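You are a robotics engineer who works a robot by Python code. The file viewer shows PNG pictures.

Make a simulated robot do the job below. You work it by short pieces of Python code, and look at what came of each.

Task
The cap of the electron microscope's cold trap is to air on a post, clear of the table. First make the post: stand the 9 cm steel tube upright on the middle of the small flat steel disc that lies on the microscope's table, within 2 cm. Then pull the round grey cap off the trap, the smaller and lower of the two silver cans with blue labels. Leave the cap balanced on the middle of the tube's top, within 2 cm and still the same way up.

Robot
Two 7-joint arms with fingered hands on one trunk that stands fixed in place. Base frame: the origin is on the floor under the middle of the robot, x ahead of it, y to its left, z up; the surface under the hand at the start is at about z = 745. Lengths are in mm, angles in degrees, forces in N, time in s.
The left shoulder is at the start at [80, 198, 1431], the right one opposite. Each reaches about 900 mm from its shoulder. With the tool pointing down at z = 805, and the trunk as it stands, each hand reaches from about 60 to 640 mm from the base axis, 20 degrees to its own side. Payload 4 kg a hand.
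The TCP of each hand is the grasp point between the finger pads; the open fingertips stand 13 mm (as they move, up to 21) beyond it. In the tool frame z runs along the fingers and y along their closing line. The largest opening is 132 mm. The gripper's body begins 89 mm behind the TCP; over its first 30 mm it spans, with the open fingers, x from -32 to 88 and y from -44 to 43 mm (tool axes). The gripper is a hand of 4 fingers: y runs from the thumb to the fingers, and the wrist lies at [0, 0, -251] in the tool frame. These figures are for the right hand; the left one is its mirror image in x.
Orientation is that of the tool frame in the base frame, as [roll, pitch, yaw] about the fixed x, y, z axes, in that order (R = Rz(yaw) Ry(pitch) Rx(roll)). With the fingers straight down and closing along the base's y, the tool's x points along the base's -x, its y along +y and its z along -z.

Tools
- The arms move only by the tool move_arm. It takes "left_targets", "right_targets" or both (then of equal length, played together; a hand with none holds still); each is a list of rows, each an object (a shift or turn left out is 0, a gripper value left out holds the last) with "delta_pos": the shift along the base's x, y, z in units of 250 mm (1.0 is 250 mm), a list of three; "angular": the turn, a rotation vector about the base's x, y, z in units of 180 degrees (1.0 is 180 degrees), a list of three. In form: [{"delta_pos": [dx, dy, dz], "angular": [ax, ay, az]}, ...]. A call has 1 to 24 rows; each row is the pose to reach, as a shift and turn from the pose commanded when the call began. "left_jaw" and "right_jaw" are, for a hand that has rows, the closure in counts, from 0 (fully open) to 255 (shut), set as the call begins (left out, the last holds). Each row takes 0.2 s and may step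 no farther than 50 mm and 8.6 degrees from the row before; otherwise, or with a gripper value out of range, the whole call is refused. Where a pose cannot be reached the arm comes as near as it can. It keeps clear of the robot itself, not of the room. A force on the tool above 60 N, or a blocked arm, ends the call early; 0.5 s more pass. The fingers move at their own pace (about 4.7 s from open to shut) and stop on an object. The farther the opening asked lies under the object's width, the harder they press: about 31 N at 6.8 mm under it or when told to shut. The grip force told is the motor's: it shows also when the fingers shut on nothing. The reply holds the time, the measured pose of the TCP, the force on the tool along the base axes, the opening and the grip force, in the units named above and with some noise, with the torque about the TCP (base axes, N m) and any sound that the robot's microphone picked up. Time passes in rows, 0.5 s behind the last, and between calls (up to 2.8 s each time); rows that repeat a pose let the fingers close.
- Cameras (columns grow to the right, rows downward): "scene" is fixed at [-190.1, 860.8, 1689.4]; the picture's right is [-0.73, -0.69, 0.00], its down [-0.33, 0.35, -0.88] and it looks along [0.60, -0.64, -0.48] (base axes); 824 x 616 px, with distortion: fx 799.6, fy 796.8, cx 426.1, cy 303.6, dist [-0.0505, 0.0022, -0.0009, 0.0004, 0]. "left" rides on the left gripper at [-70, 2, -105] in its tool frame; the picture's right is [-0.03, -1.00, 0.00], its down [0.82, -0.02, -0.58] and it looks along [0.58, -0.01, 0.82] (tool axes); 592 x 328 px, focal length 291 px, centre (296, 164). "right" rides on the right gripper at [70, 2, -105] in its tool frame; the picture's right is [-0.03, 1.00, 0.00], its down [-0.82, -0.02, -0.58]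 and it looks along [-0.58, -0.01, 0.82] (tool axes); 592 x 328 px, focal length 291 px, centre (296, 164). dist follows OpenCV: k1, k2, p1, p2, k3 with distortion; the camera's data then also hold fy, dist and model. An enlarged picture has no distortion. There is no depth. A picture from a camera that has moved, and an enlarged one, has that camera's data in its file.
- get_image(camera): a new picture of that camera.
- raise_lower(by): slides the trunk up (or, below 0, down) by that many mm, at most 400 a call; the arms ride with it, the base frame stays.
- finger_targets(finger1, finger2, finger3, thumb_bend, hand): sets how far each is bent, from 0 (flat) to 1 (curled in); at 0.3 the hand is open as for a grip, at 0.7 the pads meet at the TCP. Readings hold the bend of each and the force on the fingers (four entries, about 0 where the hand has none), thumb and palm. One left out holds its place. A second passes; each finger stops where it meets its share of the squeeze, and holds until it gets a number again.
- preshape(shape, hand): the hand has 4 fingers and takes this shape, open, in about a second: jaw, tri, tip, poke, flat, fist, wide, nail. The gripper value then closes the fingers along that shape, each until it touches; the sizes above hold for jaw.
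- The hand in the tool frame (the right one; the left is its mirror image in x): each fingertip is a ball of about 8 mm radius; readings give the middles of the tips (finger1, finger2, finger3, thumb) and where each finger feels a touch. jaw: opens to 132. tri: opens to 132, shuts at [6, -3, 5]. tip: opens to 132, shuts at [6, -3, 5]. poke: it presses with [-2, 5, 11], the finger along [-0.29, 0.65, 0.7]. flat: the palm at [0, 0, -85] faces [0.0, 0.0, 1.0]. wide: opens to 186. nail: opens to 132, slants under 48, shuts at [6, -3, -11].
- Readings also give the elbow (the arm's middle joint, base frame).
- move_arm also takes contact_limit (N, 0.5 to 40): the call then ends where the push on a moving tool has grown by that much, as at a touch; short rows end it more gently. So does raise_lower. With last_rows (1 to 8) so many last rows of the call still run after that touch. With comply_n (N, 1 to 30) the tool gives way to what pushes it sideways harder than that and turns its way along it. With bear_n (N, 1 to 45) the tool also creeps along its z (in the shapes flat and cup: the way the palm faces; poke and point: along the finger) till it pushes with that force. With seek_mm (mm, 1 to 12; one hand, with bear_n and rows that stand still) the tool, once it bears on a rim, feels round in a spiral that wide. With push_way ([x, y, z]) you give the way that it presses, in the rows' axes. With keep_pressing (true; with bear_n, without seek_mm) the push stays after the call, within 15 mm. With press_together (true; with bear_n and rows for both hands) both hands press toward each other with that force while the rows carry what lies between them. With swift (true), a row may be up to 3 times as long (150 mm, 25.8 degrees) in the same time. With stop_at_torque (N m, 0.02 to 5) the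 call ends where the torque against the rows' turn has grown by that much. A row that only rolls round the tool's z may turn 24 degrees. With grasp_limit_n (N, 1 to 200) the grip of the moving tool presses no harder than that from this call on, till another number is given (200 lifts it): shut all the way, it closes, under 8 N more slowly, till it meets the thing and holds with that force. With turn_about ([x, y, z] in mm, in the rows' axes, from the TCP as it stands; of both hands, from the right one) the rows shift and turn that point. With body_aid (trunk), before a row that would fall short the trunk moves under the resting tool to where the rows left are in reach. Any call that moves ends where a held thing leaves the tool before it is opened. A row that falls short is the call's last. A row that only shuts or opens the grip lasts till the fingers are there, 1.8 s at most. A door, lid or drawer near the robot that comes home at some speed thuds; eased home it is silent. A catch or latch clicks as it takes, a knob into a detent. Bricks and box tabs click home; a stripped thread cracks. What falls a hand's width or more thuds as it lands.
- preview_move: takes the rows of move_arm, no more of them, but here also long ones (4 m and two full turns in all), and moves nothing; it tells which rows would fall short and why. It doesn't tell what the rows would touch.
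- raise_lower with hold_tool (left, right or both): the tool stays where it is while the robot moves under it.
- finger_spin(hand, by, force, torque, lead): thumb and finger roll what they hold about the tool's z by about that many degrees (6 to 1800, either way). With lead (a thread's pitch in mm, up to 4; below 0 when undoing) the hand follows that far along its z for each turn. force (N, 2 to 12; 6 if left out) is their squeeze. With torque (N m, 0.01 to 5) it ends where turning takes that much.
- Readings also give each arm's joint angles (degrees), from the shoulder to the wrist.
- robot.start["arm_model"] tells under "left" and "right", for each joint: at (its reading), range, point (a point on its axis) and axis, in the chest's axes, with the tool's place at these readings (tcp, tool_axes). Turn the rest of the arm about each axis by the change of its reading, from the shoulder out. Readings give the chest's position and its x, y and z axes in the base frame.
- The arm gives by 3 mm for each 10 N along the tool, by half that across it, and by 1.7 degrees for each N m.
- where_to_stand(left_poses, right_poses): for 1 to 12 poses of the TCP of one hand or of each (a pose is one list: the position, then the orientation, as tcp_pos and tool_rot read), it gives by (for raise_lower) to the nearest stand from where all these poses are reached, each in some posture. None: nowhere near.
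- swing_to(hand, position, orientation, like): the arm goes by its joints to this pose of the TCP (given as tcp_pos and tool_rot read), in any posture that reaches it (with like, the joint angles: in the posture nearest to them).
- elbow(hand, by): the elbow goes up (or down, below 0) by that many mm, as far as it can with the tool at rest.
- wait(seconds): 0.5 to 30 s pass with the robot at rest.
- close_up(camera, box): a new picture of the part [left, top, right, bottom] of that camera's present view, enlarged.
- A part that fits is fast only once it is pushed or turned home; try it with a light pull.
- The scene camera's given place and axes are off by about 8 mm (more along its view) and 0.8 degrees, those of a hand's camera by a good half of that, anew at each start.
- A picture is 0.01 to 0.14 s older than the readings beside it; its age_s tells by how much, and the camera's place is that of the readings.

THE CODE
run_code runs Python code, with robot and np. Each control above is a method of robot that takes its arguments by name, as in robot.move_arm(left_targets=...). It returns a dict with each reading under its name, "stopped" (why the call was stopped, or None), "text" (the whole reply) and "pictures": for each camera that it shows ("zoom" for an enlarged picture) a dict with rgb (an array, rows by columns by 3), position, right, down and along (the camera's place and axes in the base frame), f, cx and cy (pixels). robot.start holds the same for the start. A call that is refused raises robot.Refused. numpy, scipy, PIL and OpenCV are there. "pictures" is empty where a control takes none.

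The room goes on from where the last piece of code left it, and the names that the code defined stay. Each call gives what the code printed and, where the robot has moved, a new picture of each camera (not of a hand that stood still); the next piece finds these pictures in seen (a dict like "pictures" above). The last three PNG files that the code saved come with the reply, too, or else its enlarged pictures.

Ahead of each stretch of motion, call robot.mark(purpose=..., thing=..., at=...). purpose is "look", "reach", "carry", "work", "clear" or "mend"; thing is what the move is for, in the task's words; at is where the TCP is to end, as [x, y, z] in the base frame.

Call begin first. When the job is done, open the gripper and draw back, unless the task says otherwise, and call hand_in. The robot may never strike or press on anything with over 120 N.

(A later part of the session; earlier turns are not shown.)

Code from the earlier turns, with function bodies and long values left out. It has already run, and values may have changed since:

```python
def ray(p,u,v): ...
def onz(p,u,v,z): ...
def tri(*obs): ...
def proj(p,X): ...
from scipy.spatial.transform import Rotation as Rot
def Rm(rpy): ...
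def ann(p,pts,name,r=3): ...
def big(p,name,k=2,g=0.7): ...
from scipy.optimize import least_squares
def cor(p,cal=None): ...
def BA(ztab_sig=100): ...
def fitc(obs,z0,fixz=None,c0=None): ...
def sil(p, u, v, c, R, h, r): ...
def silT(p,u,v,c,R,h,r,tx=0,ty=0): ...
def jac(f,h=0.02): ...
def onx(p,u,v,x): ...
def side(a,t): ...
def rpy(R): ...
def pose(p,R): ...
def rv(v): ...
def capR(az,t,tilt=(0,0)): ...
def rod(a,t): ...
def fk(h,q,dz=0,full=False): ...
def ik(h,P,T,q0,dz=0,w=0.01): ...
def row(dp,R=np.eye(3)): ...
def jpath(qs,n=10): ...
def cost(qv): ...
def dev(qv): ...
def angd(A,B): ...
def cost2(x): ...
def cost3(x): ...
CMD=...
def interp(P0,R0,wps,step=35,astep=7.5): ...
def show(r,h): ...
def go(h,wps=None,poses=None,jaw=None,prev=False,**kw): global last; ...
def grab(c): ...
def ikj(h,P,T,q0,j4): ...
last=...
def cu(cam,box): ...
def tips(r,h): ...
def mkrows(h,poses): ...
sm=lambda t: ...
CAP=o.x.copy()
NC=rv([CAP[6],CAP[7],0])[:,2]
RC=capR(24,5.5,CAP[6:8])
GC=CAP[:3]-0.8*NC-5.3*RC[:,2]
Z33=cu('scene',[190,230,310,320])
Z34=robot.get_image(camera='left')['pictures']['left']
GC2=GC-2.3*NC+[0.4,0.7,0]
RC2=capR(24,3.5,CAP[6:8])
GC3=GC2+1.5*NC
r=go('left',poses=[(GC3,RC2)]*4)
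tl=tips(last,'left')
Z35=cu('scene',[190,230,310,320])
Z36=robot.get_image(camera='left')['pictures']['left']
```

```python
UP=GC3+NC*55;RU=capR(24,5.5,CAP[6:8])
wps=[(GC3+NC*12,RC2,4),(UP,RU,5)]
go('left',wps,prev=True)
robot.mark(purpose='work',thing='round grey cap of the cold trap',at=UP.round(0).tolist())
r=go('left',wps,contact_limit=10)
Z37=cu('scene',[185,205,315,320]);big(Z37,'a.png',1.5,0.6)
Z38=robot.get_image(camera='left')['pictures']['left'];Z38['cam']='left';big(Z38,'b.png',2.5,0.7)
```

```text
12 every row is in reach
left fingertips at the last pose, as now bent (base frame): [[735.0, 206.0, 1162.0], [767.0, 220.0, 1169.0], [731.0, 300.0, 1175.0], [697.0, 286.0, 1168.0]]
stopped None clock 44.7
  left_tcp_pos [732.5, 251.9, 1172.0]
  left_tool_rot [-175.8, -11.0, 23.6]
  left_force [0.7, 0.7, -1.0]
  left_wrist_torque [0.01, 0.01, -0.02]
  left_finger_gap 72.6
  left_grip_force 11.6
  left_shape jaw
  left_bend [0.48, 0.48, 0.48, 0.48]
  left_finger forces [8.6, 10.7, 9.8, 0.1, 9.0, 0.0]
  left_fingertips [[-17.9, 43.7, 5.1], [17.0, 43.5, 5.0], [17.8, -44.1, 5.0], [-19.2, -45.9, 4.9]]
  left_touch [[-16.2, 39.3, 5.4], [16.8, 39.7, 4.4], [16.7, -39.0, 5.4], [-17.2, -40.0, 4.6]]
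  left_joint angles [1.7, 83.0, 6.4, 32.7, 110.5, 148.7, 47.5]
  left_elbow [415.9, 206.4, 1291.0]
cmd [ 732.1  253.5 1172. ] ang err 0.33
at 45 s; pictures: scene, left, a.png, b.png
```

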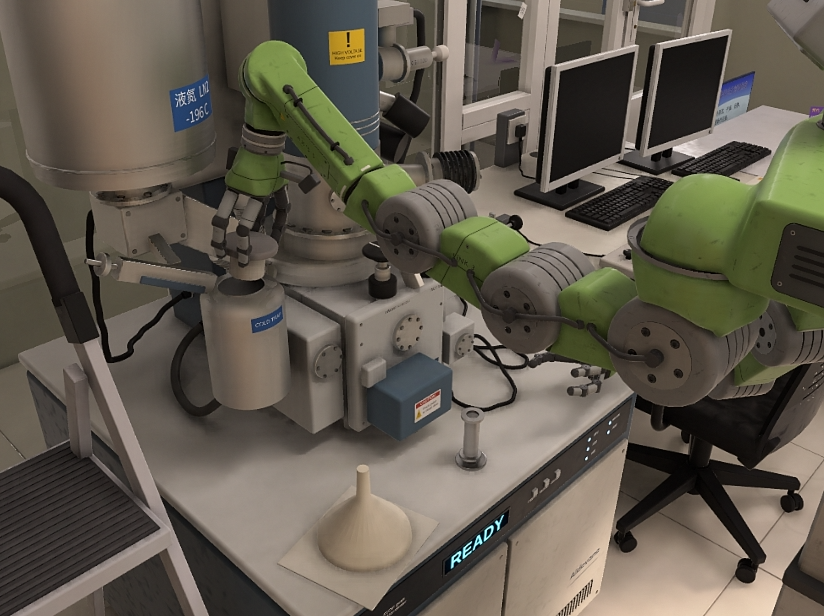

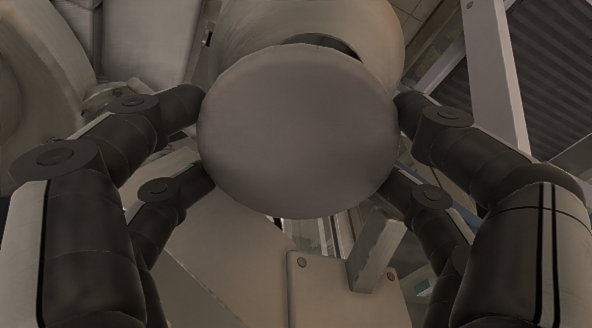

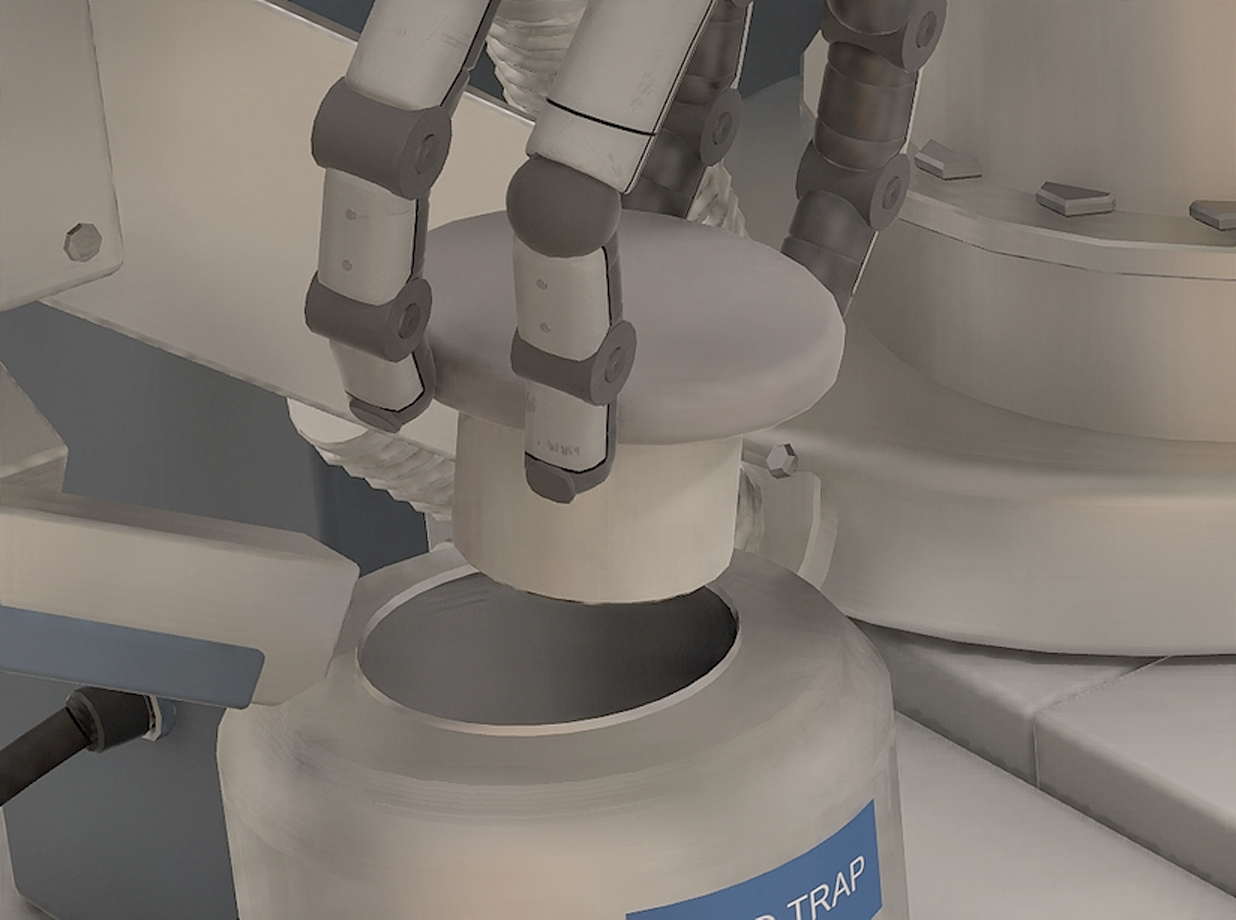

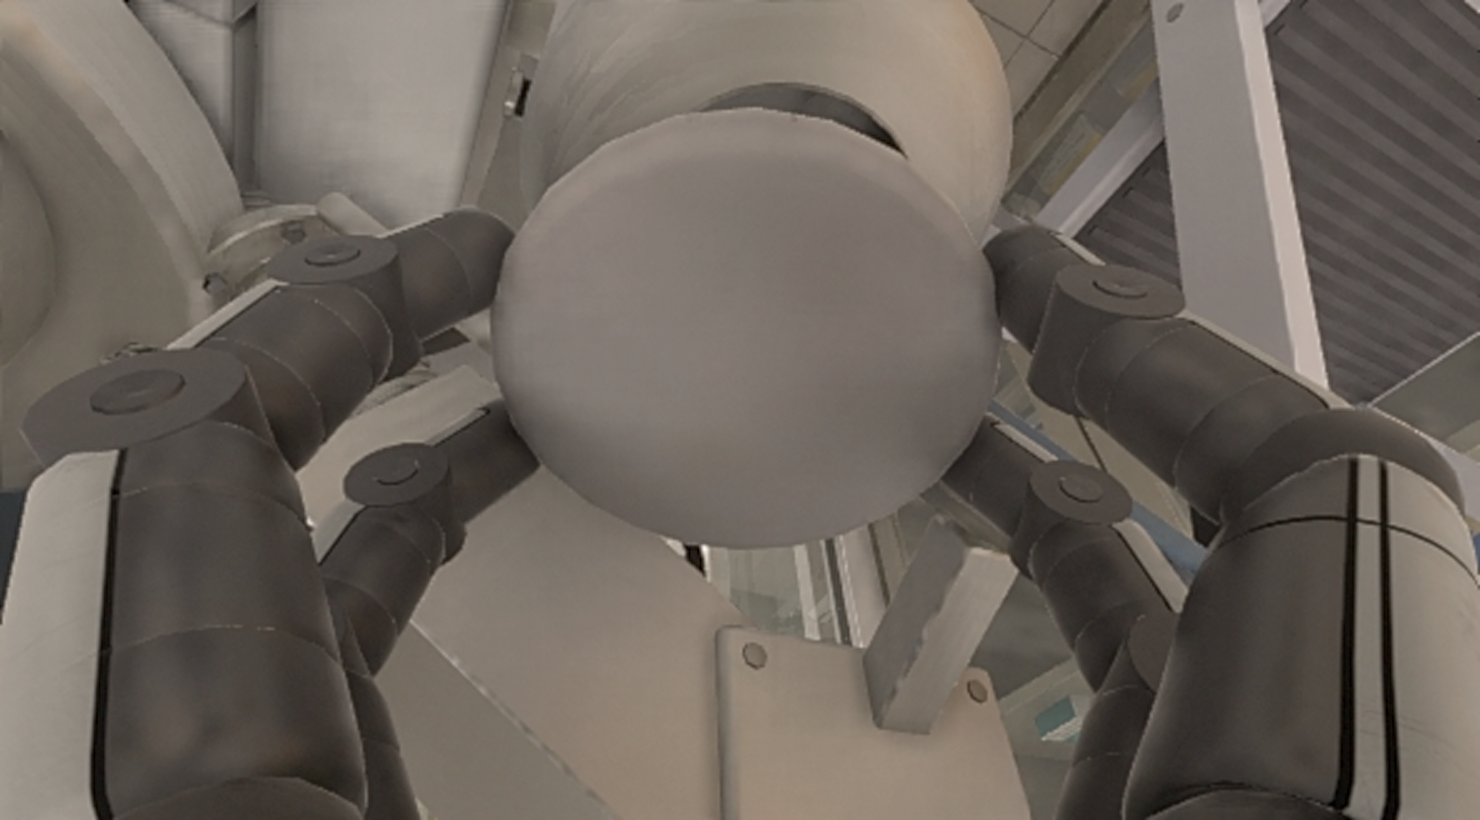

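```python
c37=[(Z37,u/1.5,v/1.5) for u,v in [(432,229),(500,211),(650,212),(740,237),(815,276),(843,315),(838,380),(808,410),(745,433),(650,445),(470,415)]]
c38=[(Z38,u/2.5,v/2.5) for u,v in [(755,106),(680,114),(610,141),(550,187),(497,285),(495,360),(550,476),(640,531),(745,549),(850,531),(930,490),(995,380),(997,300),(960,203),(903,154),(833,120)]]
p37=[(Z37,u/1.5,v/1.5) for u,v in [(459,420),(455,480),(452,530),(470,565),(515,589),(580,602),(640,603),(700,588),(730,562),(737,500),(742,445)]]
def fcap(x,co,po):
    n=rv([x[3],x[4],0])[:,2];L=x[9]
    return [silT(p,u,v,x[:3],x[5],x[6],x[7],x[3],x[4]) for p,u,v in co]+[silT(p,u,v,x[:3]-n*L/2,x[8],L,0.3,x[3],x[4]) for p,u,v in po]+[(x[7]-3.7)/3,(x[6]-10.5)/4]
f=lambda x:fcap(x,c37+c38,p37)
o=least_squares(f,[733,252,1168,7,-4,43,10.5,3.7,27.5,43],jac=jac(f));print(o.x,np.round(o.fun,1));CX=o.x.copy()
Pm,Tm=np.array(last['left_tcp_pos']),Rm(last['left_tool_rot'])
n=rv([CX[3],CX[4],0])[:,2];NT=Tm.T@n;BT=Tm.T@(CX[:3]-n*CX[9]-Pm);print('axis in tool',np.degrees(NT[:2]),'bottom in tool',BT,'centre',Tm.T@(CX[:3]-Pm))
Z39=cu('right',[230,60,370,200]);big(Z39,'b.png',2.5);Z40=cu('scene',[435,385,500,490]);big(Z40,'a.png',1.5)
```

```text
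[ 732.8  252.5 1168.8    7.9   -4.5   42.5   11.5    2.7   25.8   45.5] [-0.2 -0.1  0.1 -0.4 -0.1  0.3  0.6  0.2 -0.2  0.1  0.1 -0.2 -0.2 -0.2
  0.  -0.2 -0.5  0.6  0.4  0.  -0.1  0.6 -0.4 -0.4  0.6 -0.1 -0.2 -0.1
 -0.1 -0.1  0.   0.1 -0.1  0.  -0.1  0.   0.1  0.1 -0.3  0.3]
axis in tool [3.7 1.2] bottom in tool [-3.  -1.2 48.7] centre [-0.1 -0.2  3.3]
at 45 s; pictures: b.png, a.png
```

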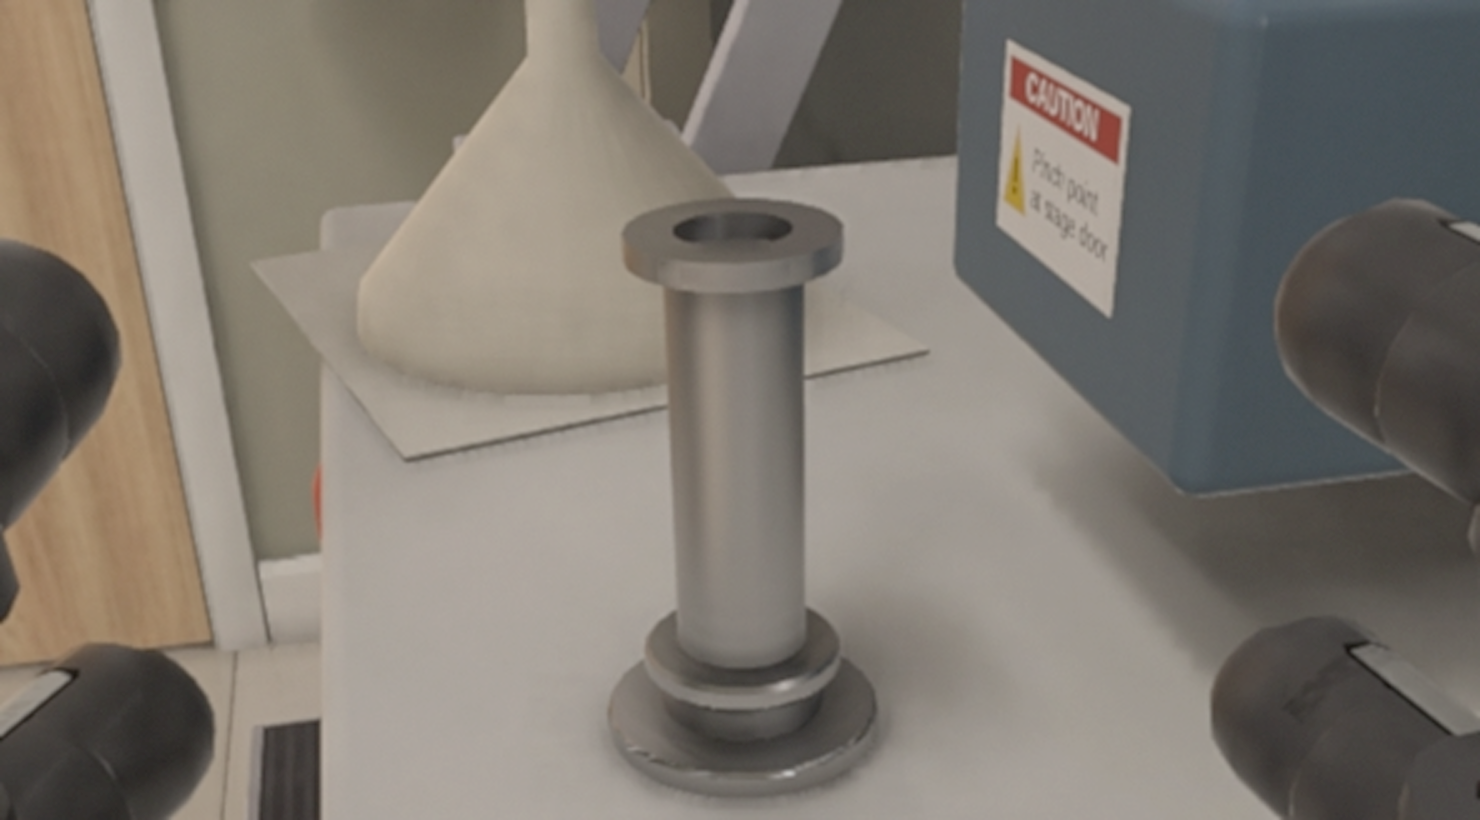

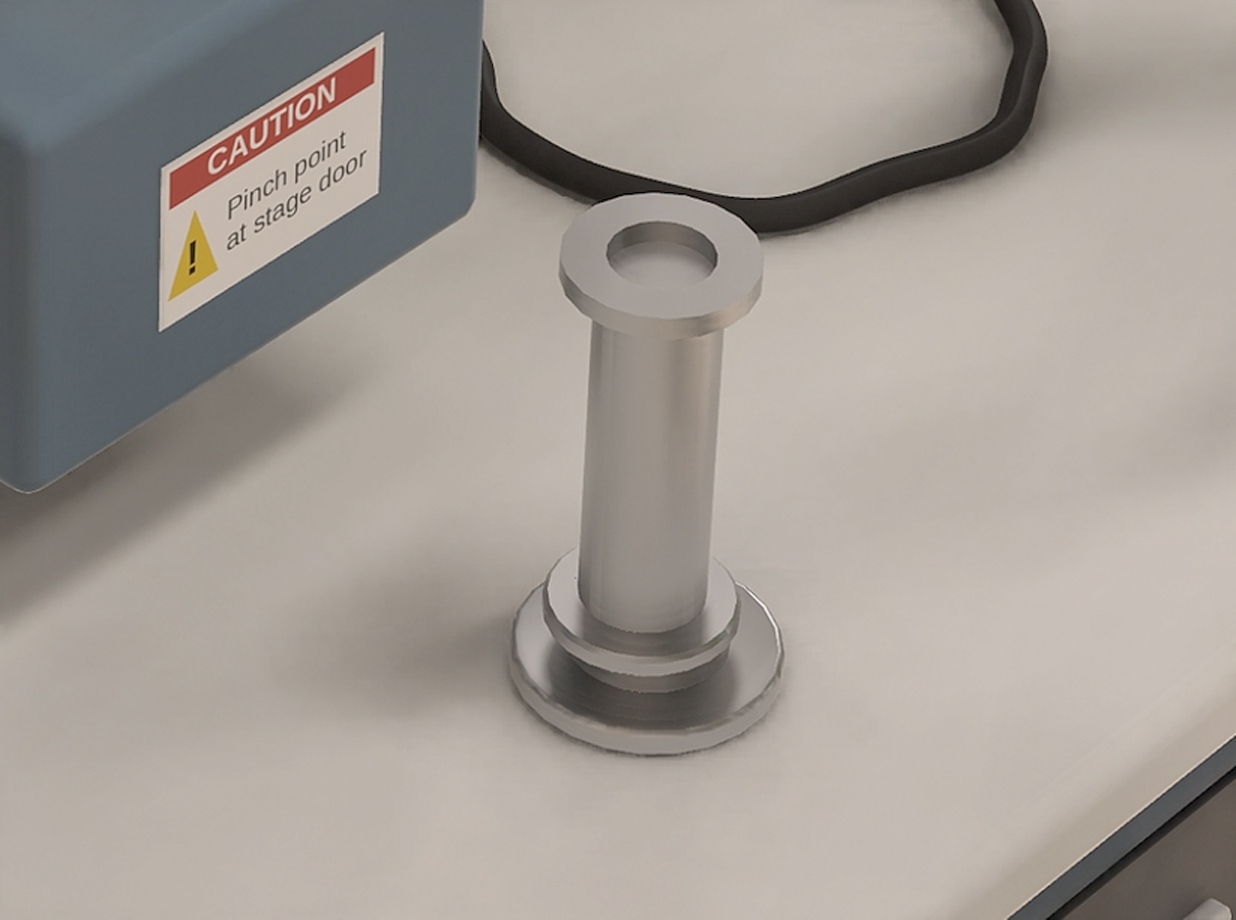

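```python
TT,e=tri((cor(Z40),661/1.5,254/1.5),(cor(Z39),733/2.5,228/2.5));print(TT,e,onz(cor(Z40),661/1.5,254/1.5,848))
TOP=np.array([495.7,-1.0,848.])
def level(R,nt):
    n=R@nt;ax=np.cross(n,[0,0,1.]);a=np.linalg.norm(ax)
    return Rot.from_rotvec(ax/a*np.arcsin(a)).as_matrix()@R
RF=level(capR(2,3.5),NT);PF=TOP-RF@BT;print(PF)
from scipy.interpolate import PchipInterpolator
P0,T0=CMD['left']
W=np.array([P0,P0+[-35,-12,6],[640,212,1168],[555,115,1100],[505,22,1000],PF+[0.5,1,45],PF+[0,0,15]])
sl=np.r_[0,np.cumsum(np.linalg.norm(np.diff(W,axis=0),axis=1))];sp=PchipInterpolator(sl/sl[-1],W)
w=Rot.from_matrix(RF@T0.T).as_rotvec()
CP=[(sp(sm(t)),Rot.from_rotvec(w*sm((sm(t)-0.08)/0.75)).as_matrix()@T0) for t in np.linspace(0,1,22)[1:]]
print(max(np.linalg.norm(a[0]-b[0]) for a,b in zip(CP[:-1],CP[1:])))
pv=robot.preview_move(left_targets=mkrows('left',CP+[(PF-[0,0,5],RF)]))['text'];print(pv)
if pv.startswith('every'):
    robot.mark(purpose='carry',thing='round grey cap of the cold trap',at=PF.round(0).tolist())
    r=go('left',poses=CP)
    Z41=cu('right',[210,10,390,150]);big(Z41,'b.png',2.5);Z42=cu('scene',[420,345,530,480]);big(Z42,'a.png',1.5)
```

```text
[495.3  -0.3 848. ] [0.13780583566218554, 0.1378058356621577] [495.5  -0.4 848. ]
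[495.6  -1.1 896.8]
35.721262950425306
left hand would fall short: row 10, 11, 12, 13, 14 (row 10: joint 3, 6 at its end (1 is at the shoulder); short by 16.0 mm and 2.0 degrees; another posture of the arm reaches the last pose; with body_aid the robot looks for a place from which the rows are in reach)
left fingertips at the last pose, as now bent (base frame): [[480.0, -48.0, 888.0], [516.0, -46.0, 890.0], [512.0, 42.0, 888.0], [475.0, 41.0, 886.0]]
at 45 s; pictures: scene
```

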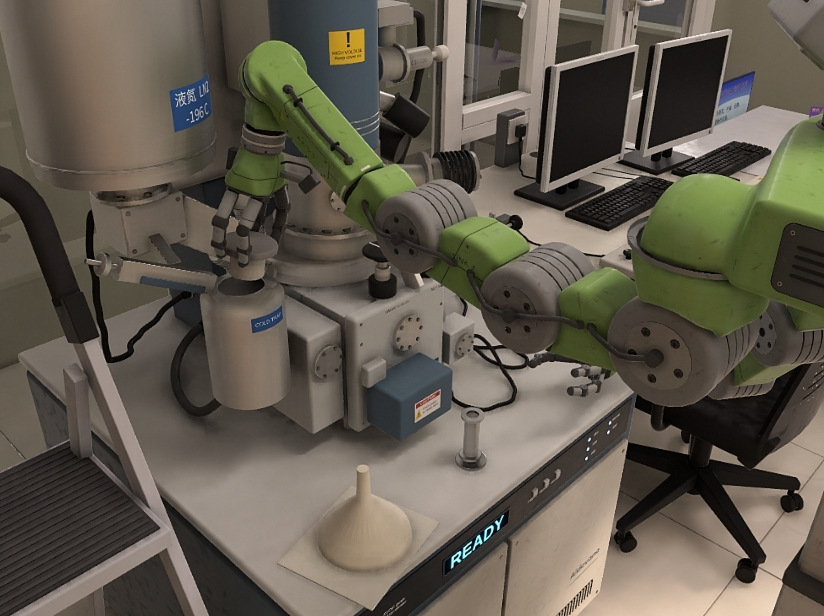

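```python
W=np.array([P0,P0+[-38,-10,3],[640,224,1156],[572,165,1065],[520,62,975],PF+[2,6,36],PF+[0,0,15]])
sl=np.r_[0,np.cumsum(np.linalg.norm(np.diff(W,axis=0),axis=1))];sp=PchipInterpolator(sl/sl[-1],W)
CP=[(sp(sm(t)),Rot.from_rotvec(w*sm((sm(t)-0.3)/0.63)).as_matrix()@T0) for t in np.linspace(0,1,22)[1:]]
print(np.array([c[0] for c in CP]))
pv=robot.preview_move(left_targets=mkrows('left',CP+[(PF-[0,0,5],RF)]))['text'];print(pv)
if pv.startswith('every'):
    robot.mark(purpose='carry',thing='round grey cap of the cold trap',at=PF.round(0).tolist())
    r=go('left',poses=CP)
    Z41=cu('right',[210,10,390,150]);big(Z41,'b.png',2.5);Z42=cu('scene',[420,345,530,480]);big(Z42,'a.png',1.5)
```

```text
[[ 729.1  252.8 1172.7]
 [ 720.3  250.6 1174. ]
 [ 706.7  247.1 1174.9]
 [ 689.1  242.  1174.8]
 [ 667.4  235.2 1169.5]
 [ 644.9  226.4 1158.8]
 [ 625.6  215.5 1144.6]
 [ 607.7  202.5 1123.1]
 [ 591.3  187.3 1097.2]
 [ 576.1  170.2 1071.5]
 [ 562.1  150.6 1049.3]
 [ 549.6  128.2 1028.3]
 [ 538.4  104.5 1008.5]
 [ 528.3   81.2  990.1]
 [ 519.    59.7  973.2]
 [ 509.8   37.3  959.6]
 [ 502.4   18.2  947.6]
 [ 498.2    6.6  935.8]
 [ 496.5    1.6  924.1]
 [ 495.8   -0.6  915.1]
 [ 495.6   -1.1  911.8]]
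every row is in reach
left fingertips at the last pose, as now bent (base frame): [[480.0, -48.0, 888.0], [516.0, -46.0, 890.0], [512.0, 42.0, 888.0], [475.0, 41.0, 886.0]]
stopped None clock 50.2
  left_tcp_pos [495.2, -1.8, 912.3]
  left_tool_rot [179.1, -3.8, 2.4]
  left_force [-0.1, 0.1, -0.2]
  left_wrist_torque [-0.01, -0.01, -0.03]
  left_finger_gap 72.6
  left_grip_force 12.1
  left_shape jaw
  left_bend [0.48, 0.48, 0.48, 0.48]
  left_finger forces [9.0, 11.0, 10.5, 0.0, 9.0, 0.0]
  left_fingertips [[-17.9, 43.7, 5.1], [17.0, 43.5, 5.0], [17.8, -44.1, 5.0], [-19.2, -45.9, 4.9]]
  left_touch [[-16.5, 40.3, 4.8], [16.9, 39.3, 5.2], [16.8, -38.5, 5.0], [-16.4, -38.9, 5.1]]
  left_joint angles [-26.2, -6.5, 72.6, 48.1, 123.0, 142.6, 62.2]
  left_elbow [215.2, 132.1, 1071.8]
cmd [495.6  -1.1 911.8] ang err 0.5
at 50 s; pictures: scene, left, b.png, a.png
```

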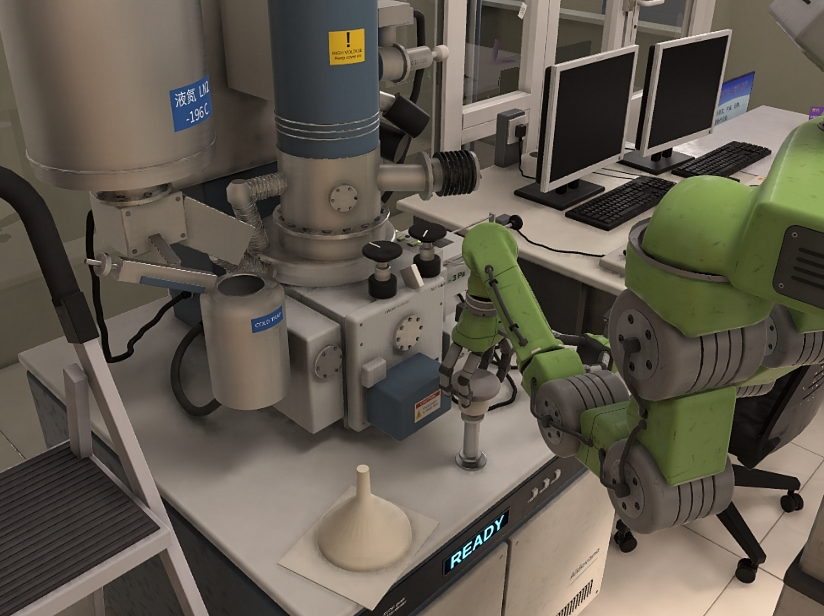

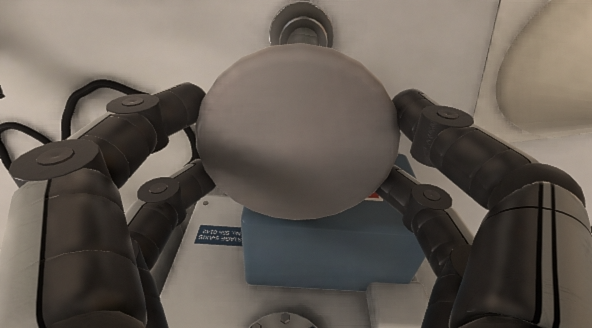

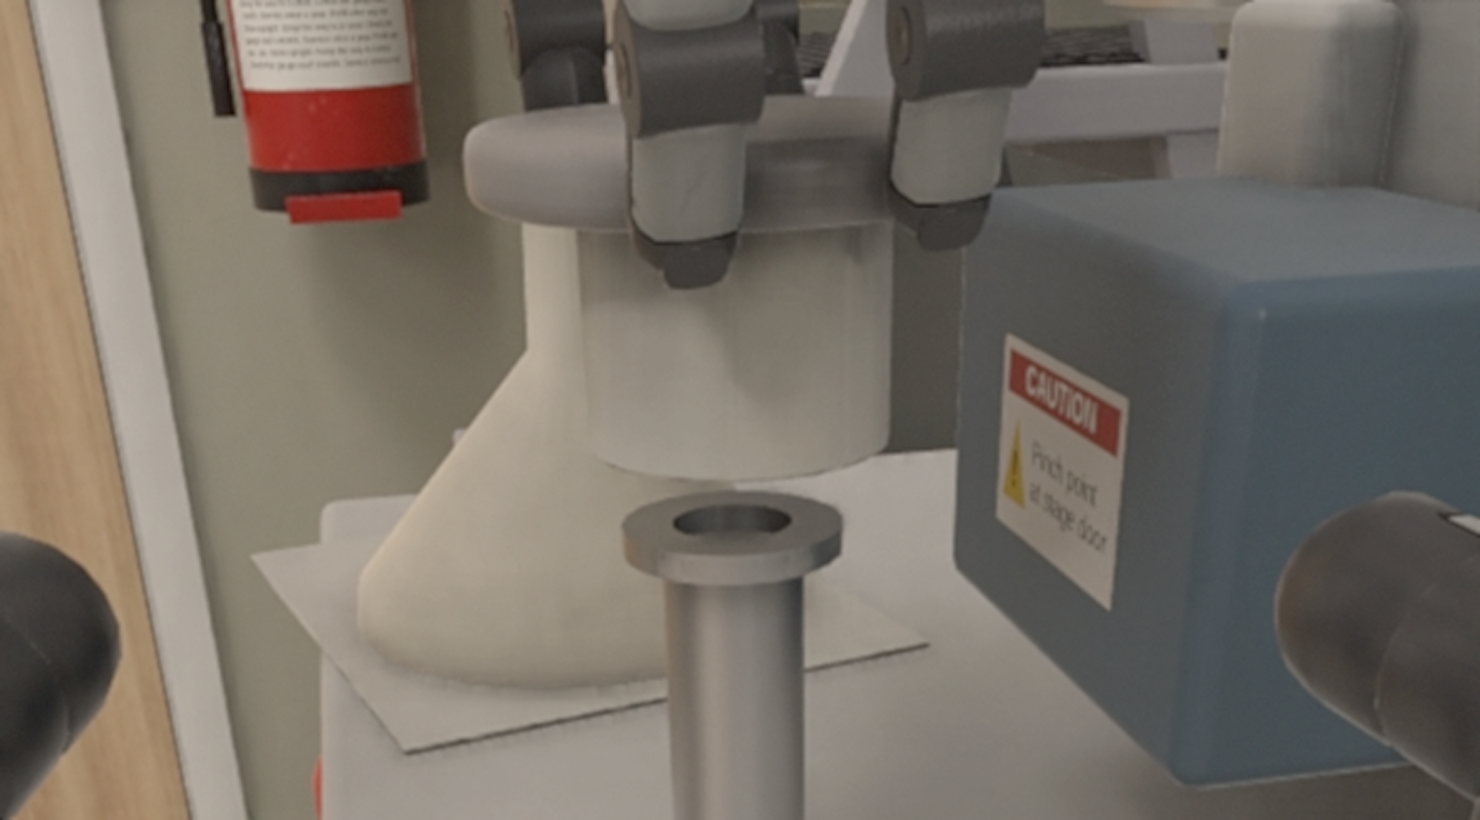

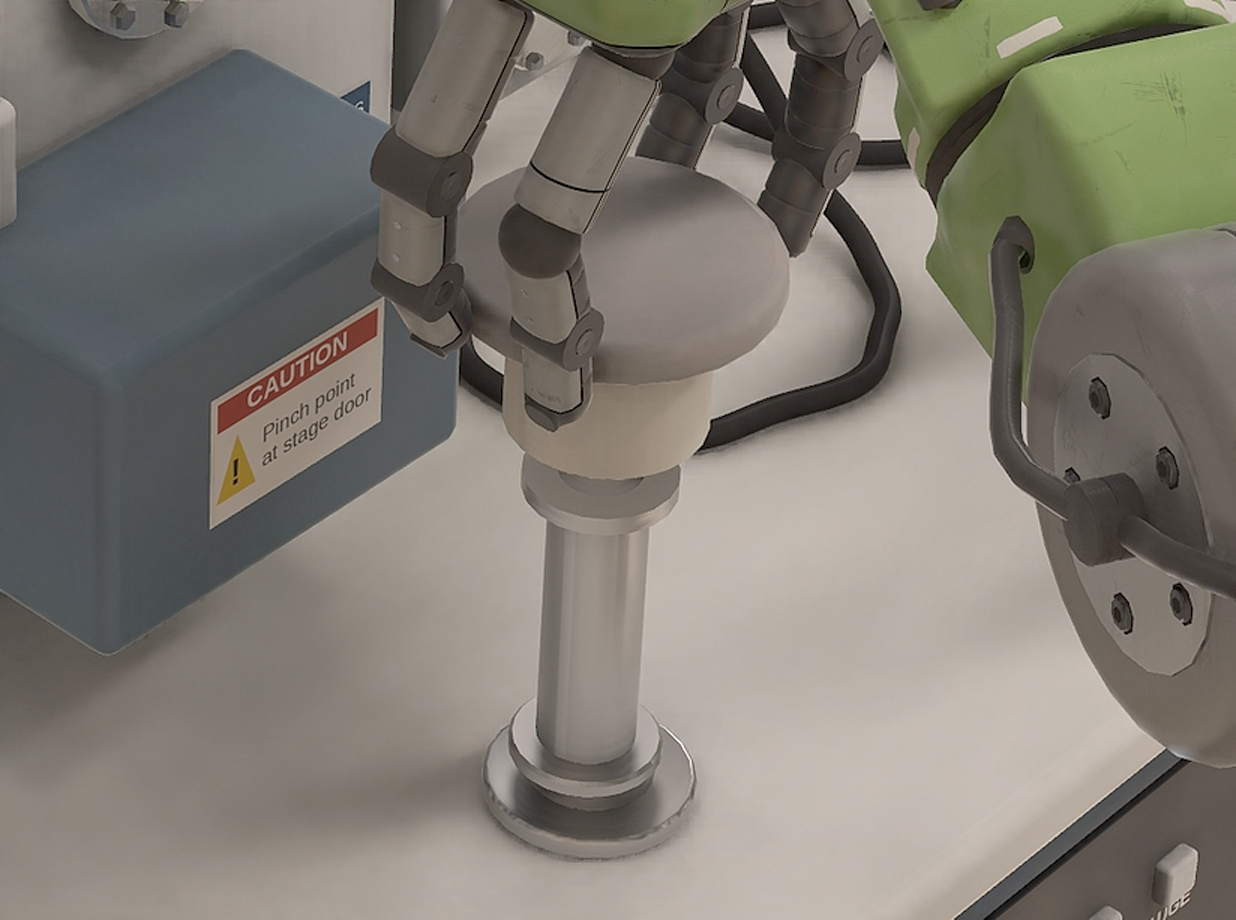

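```python
c41=[(Z41,u/2.5,v/2.5) for u,v in [(463,160),(472,129),(520,113),(590,104),(800,96),(870,97),(472,203),(520,221),(590,231),(780,231),(880,221)]]
c42=[(Z42,u/1.5,v/1.5) for u,v in [(462,203),(490,181),(520,167),(640,157),(700,172),(755,205),(788,255),(783,305),(757,345),(710,371),(640,384),(500,353),(472,331)]]
p41=[(Z41,u/2.5,v/2.5) for u,v in [(577,240),(583,340),(589,440),(605,463),(660,476),(740,480),(820,473),(875,457),(889,430),(891,330),(893,235)]]
p42=[(Z42,u/1.5,v/1.5) for u,v in [(505,365),(503,410),(518,447),(560,472),(610,480),(665,470),(700,446),(709,415),(711,380)]]
f=lambda x:fcap(x,c41+c42,p41+p42)
o=least_squares(f,[495,-1,909,0,0,43,11,3.7,26,45],jac=jac(f));print(o.x,np.abs(o.fun).max());CY=o.x.copy()
n=rv([CY[3],CY[4],0])[:,2];BOT=CY[:3]-n*CY[9];print(BOT)
TT,e=tri((cor(Z40),661/1.5,254/1.5),(cor(Z41),732/2.5,519/2.5));print(TT,e,TT-BOT)
```

```text
[496.5  -3.  907.5   0.6  -0.2  42.6  10.6   2.2  25.7  45.5] 1.0120471979810273
[496.6  -2.5 862.1]
[495.4  -0.6 847.6] [0.3466806671969578, 0.34668066719694285] [ -1.2   1.9 -14.4]
at 50 s; pictures: none, as the robot has not moved
```

```python
P,T=CMD['left'];T2=rv([-0.5,0.1,0])@T
P1=P+[-1.0,1.9,-9]
r=go('left',[(P1,T2,3),(P1+[0,0,-9],T2,0.8)],contact_limit=2)
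Z43=cu('right',[210,10,390,150]);big(Z43,'b.png',2.5);Z44=cu('scene',[420,345,530,480]);big(Z44,'a.png',1.5)
```

```text
stopped stopped in row 14 (left hand): the force on the tool changed by as much as was asked; the commanded pose now lies on the row's line, as far along as the tool got clock 53.5
  left_tcp_pos [494.3, -1.3, 899.7]
  left_tool_rot [178.4, -3.8, 2.4]
  left_force [0.3, -0.1, 0.3]
  left_wrist_torque [0.01, -0.02, -0.01]
  left_finger_gap 72.3
  left_grip_force 12.6
  left_shape jaw
  left_bend [0.48, 0.48, 0.48, 0.48]
  left_finger forces [9.1, 11.4, 10.3, 0.0, 9.8, 0.0]
  left_fingertips [[-17.9, 43.7, 5.1], [18.1, 45.3, 5.1], [17.8, -44.1, 5.0], [-18.2, -43.9, 5.0]]
  left_touch [[-17.0, 39.5, 4.8], [17.0, 39.2, 4.6], [17.4, -38.9, 4.9], [-16.6, -38.8, 5.0]]
  left_joint angles [-25.8, -7.4, 70.1, 50.7, 125.4, 140.3, 63.8]
  left_elbow [210.3, 133.8, 1063.8]
cmd [494.3  -1.3 899.7] ang err 0.0
at 53 s; pictures: scene, left, b.png, a.png
```

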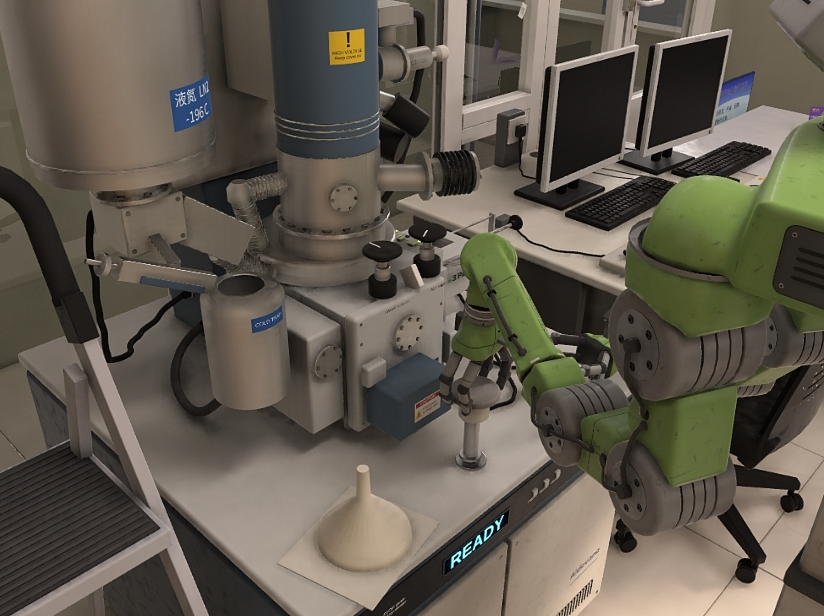

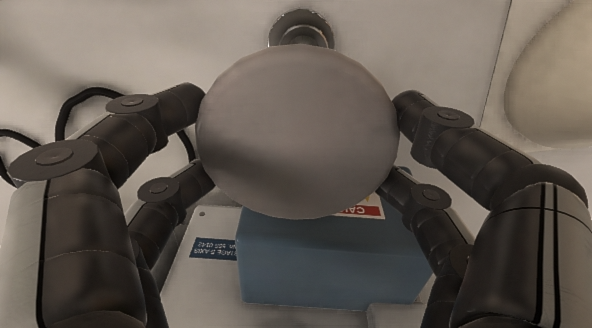

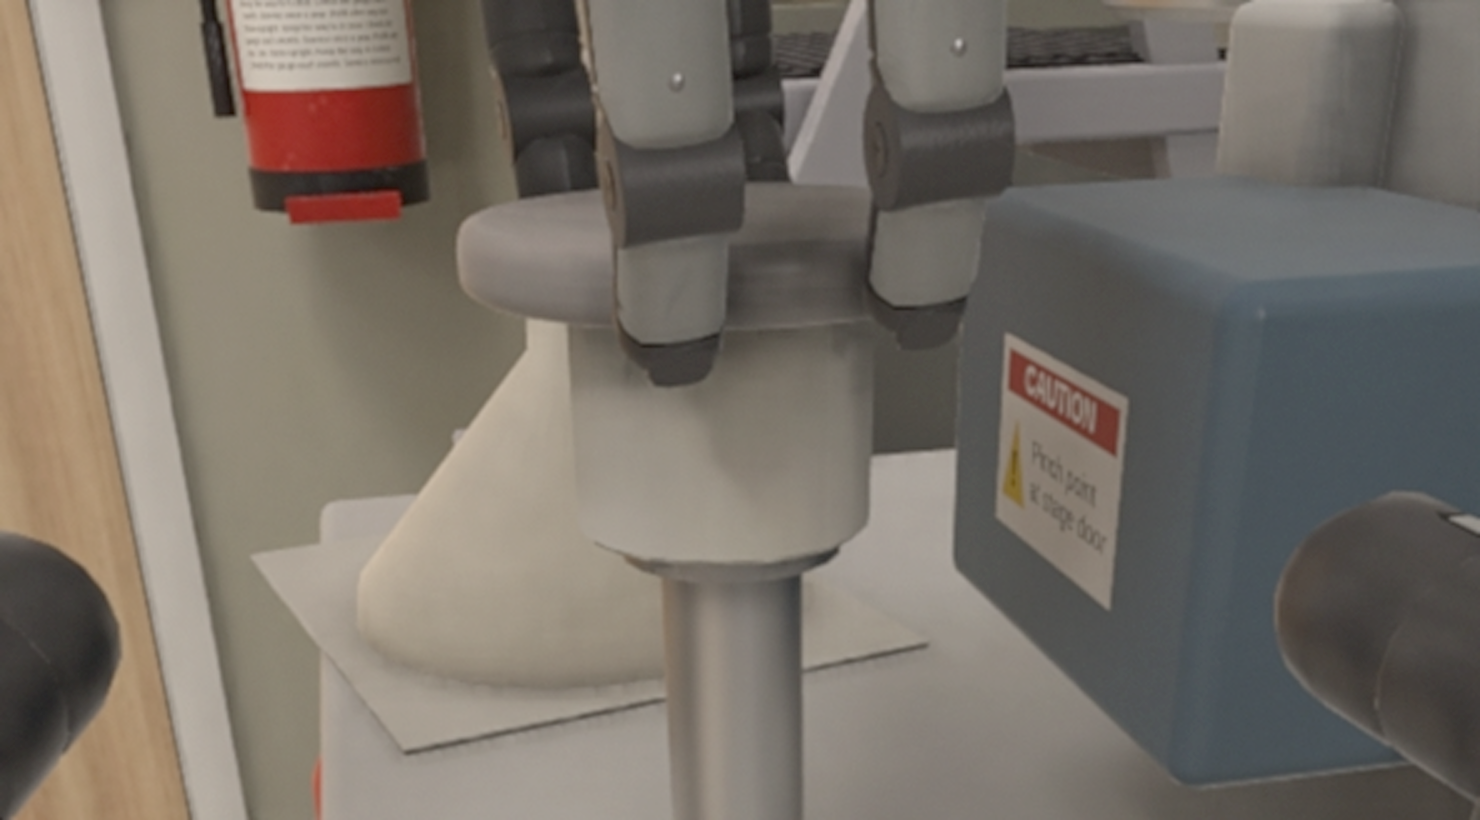

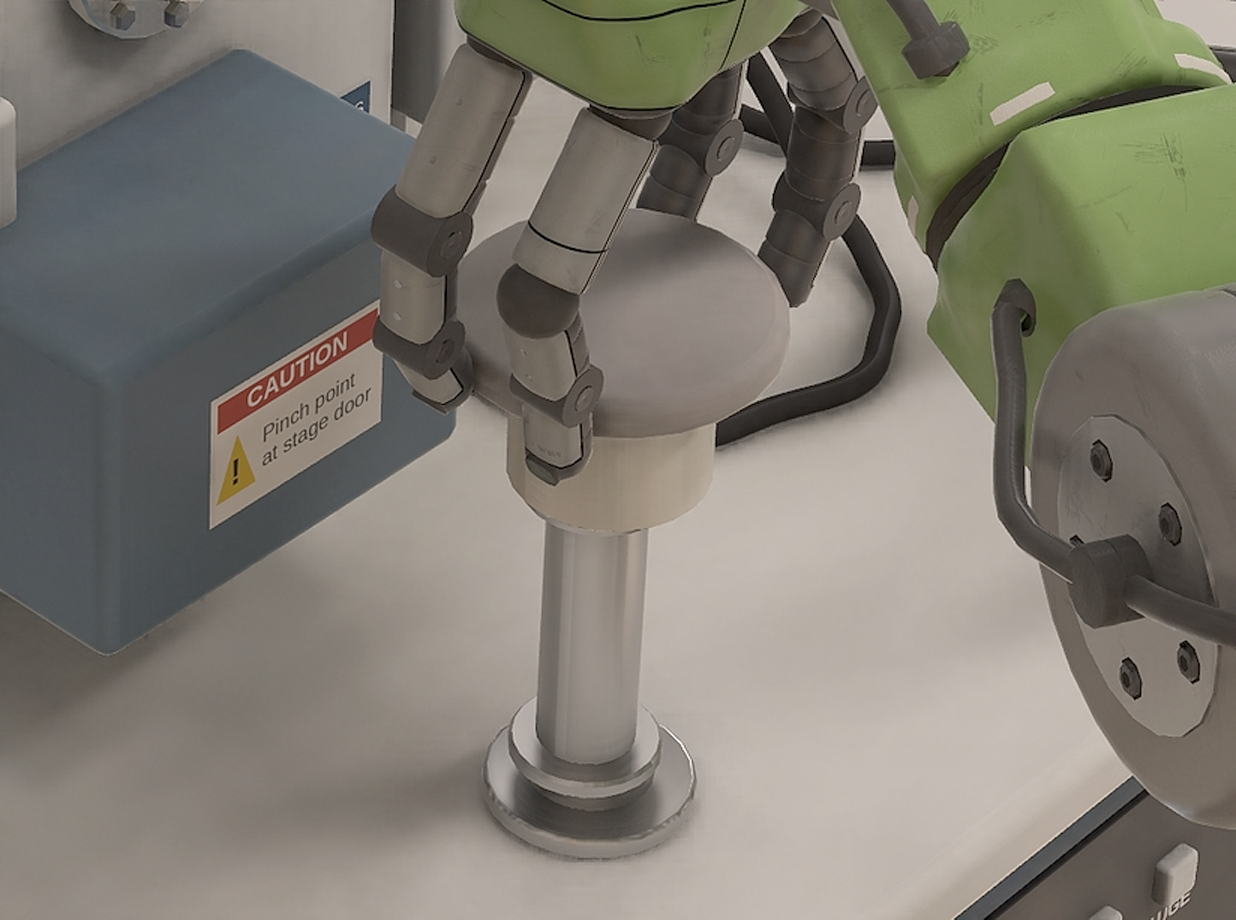

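```python
c43=[(Z43,u/2.5,v/2.5) for u,v in [(457,250),(468,217),(520,199),(590,189),(780,182),(860,187),(465,292),(520,317),(590,326),(750,329),(850,321)]]
c44=[(Z44,u/1.5,v/1.5) for u,v in [(462,257),(490,235),(522,220),(640,209),(700,223),(757,256),(789,308),(785,357),(759,397),(714,423),(640,437),(500,406),(474,385)]]
p43=[(Z43,u/2.5,v/2.5) for u,v in [(567,330),(573,420),(579,515),(596,541),(650,559),(730,565),(800,558),(852,539),(869,510),(872,420),(874,330)]]
p44=[(Z44,u/1.5,v/1.5) for u,v in [(508,420),(506,462),(522,498),(564,523),(614,531),(669,521),(704,497),(713,468),(716,430)]]
f=lambda x:fcap(x,c43+c44,p43+p44)
o=least_squares(f,CY-[0,0,13,0,0,0,0,0,0,0],jac=jac(f));print(o.x,np.abs(o.fun).max());CZ=o.x.copy()
n=rv([CZ[3],CZ[4],0])[:,2];BOT=CZ[:3]-n*CZ[9];print(BOT,TT-BOT)
print(robot.preview_move(left_targets=[row([0,0,0])])['text'],tips(last,'left'))
```

```text
[494.1  -1.9 893.6   0.2   0.4  42.7  10.3   2.   25.7  45.4] 0.8126219273643154
[493.8  -1.7 848.2] [ 1.6  1.1 -0.6]
every row is in reach
left fingertips at the last pose, as now bent (base frame): [[479.0, -46.0, 894.0], [515.0, -45.0, 896.0], [511.0, 44.0, 894.0], [475.0, 42.0, 891.0]] [[478.5 -45.8 894.6]
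 [514.5 -45.9 897.1]
 [510.6  43.4 894.7]
 [474.7  41.7 892.3]]
at 53 s; pictures: scene
```

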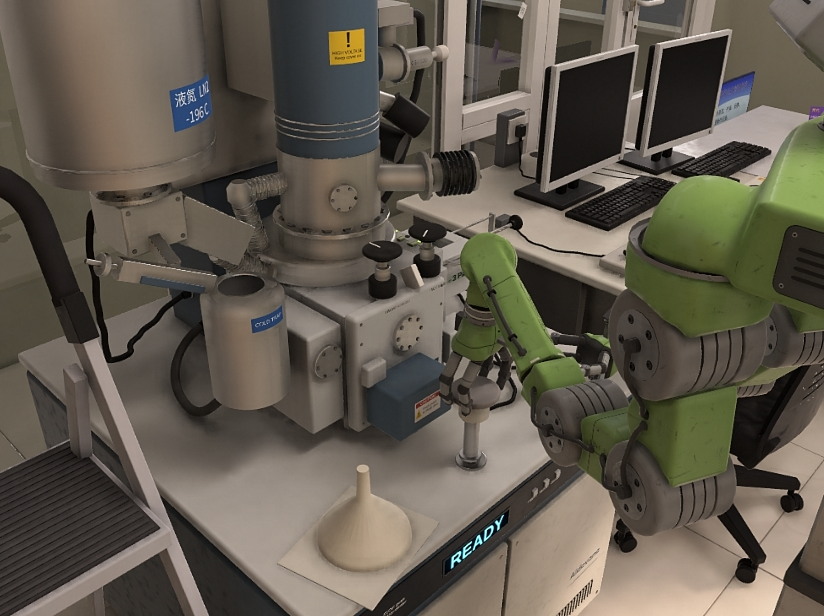

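```python
P,T=CMD['left'];END=P+[0,25,115]
poses=[(P,T)]*8+interp(P,T,[(P+[0,0,8],T,4),(P+[0,0,35],T,10),(END,T,18)])
pv=robot.preview_move(left_targets=mkrows('left',poses))['text'];print(pv)
if not pv.startswith('every'):
    END=P+[0,0,95];poses=[(P,T)]*8+interp(P,T,[(P+[0,0,8],T,4),(P+[0,0,35],T,10),(END,rv([-4,-8,0])@T,15)])
    pv=robot.preview_move(left_targets=mkrows('left',poses))['text'];print(pv)
if pv.startswith('every'):
    robot.mark(purpose='clear',thing='round grey cap of the cold trap',at=END.round(0).tolist())
    r=go('left',poses=poses,jaw=0);print(r['text'][-350:])
    Z45=cu('right',[200,20,400,205]);big(Z45,'b.png',2.5);Z46=cu('scene',[420,345,530,480]);big(Z46,'a.png',1.5)
```

```text
every row is in reach
left fingertips at the last pose, as now bent (base frame): [[479.0, -21.0, 1009.0], [515.0, -20.0, 1011.0], [511.0, 69.0, 1009.0], [475.0, 67.0, 1006.0]]
stopped None clock 58.9
  left_tcp_pos [496.1, 24.5, 1011.8]
  left_tool_rot [178.4, -3.8, 2.5]
  left_force [-0.6, 0.7, -1.2]
  left_wrist_torque [-0.02, 0.02, 0.01]
  left_finger_gap 131.7
  left_grip_force 0.0
  left_shape jaw
  left_bend [0.3, 0.3, 0.3, 0.3]
  left_finger forces [0.0, 0.0, 0.0, 0.0, 0.0, 0.0]
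  left_fingertips [[-17.5, 74.1, 6.7], [17.6, 73.6, 5.3], [18.1, -73.6, 4.6], [-19.3, -74.2, 5.2]]
  left_joint angles [-22.7, -6.9, 95.0, 32.9, 110.3, 158.8, 45.5]
  left_elbow [218.3, 140.7, 1135.5]
cmd [ 494.3   23.7 1014.7] ang err 0.1
 4.6], [18.7, -49.9, 4.7]]
right_joint angles: [35.1, 1.5, 25.0, 46.9, 152.2, -151.1, 47.2]
right_elbow: [167.8, -263.3, 973.7]
left joints allow a turn about the tool's z of: [210.0, -130.0]
trunk travel left (down, up): [-684.0, 156.0]
chest position: [2.8, 0.5, 1275.1]
chest axes: [[1.0, 0.0, -0.0018], [0.0, 1.0, 0.0008], [0.0018, -0.0008, 1.0]]
at 59 s; pictures: scene, left, b.png, a.png
```

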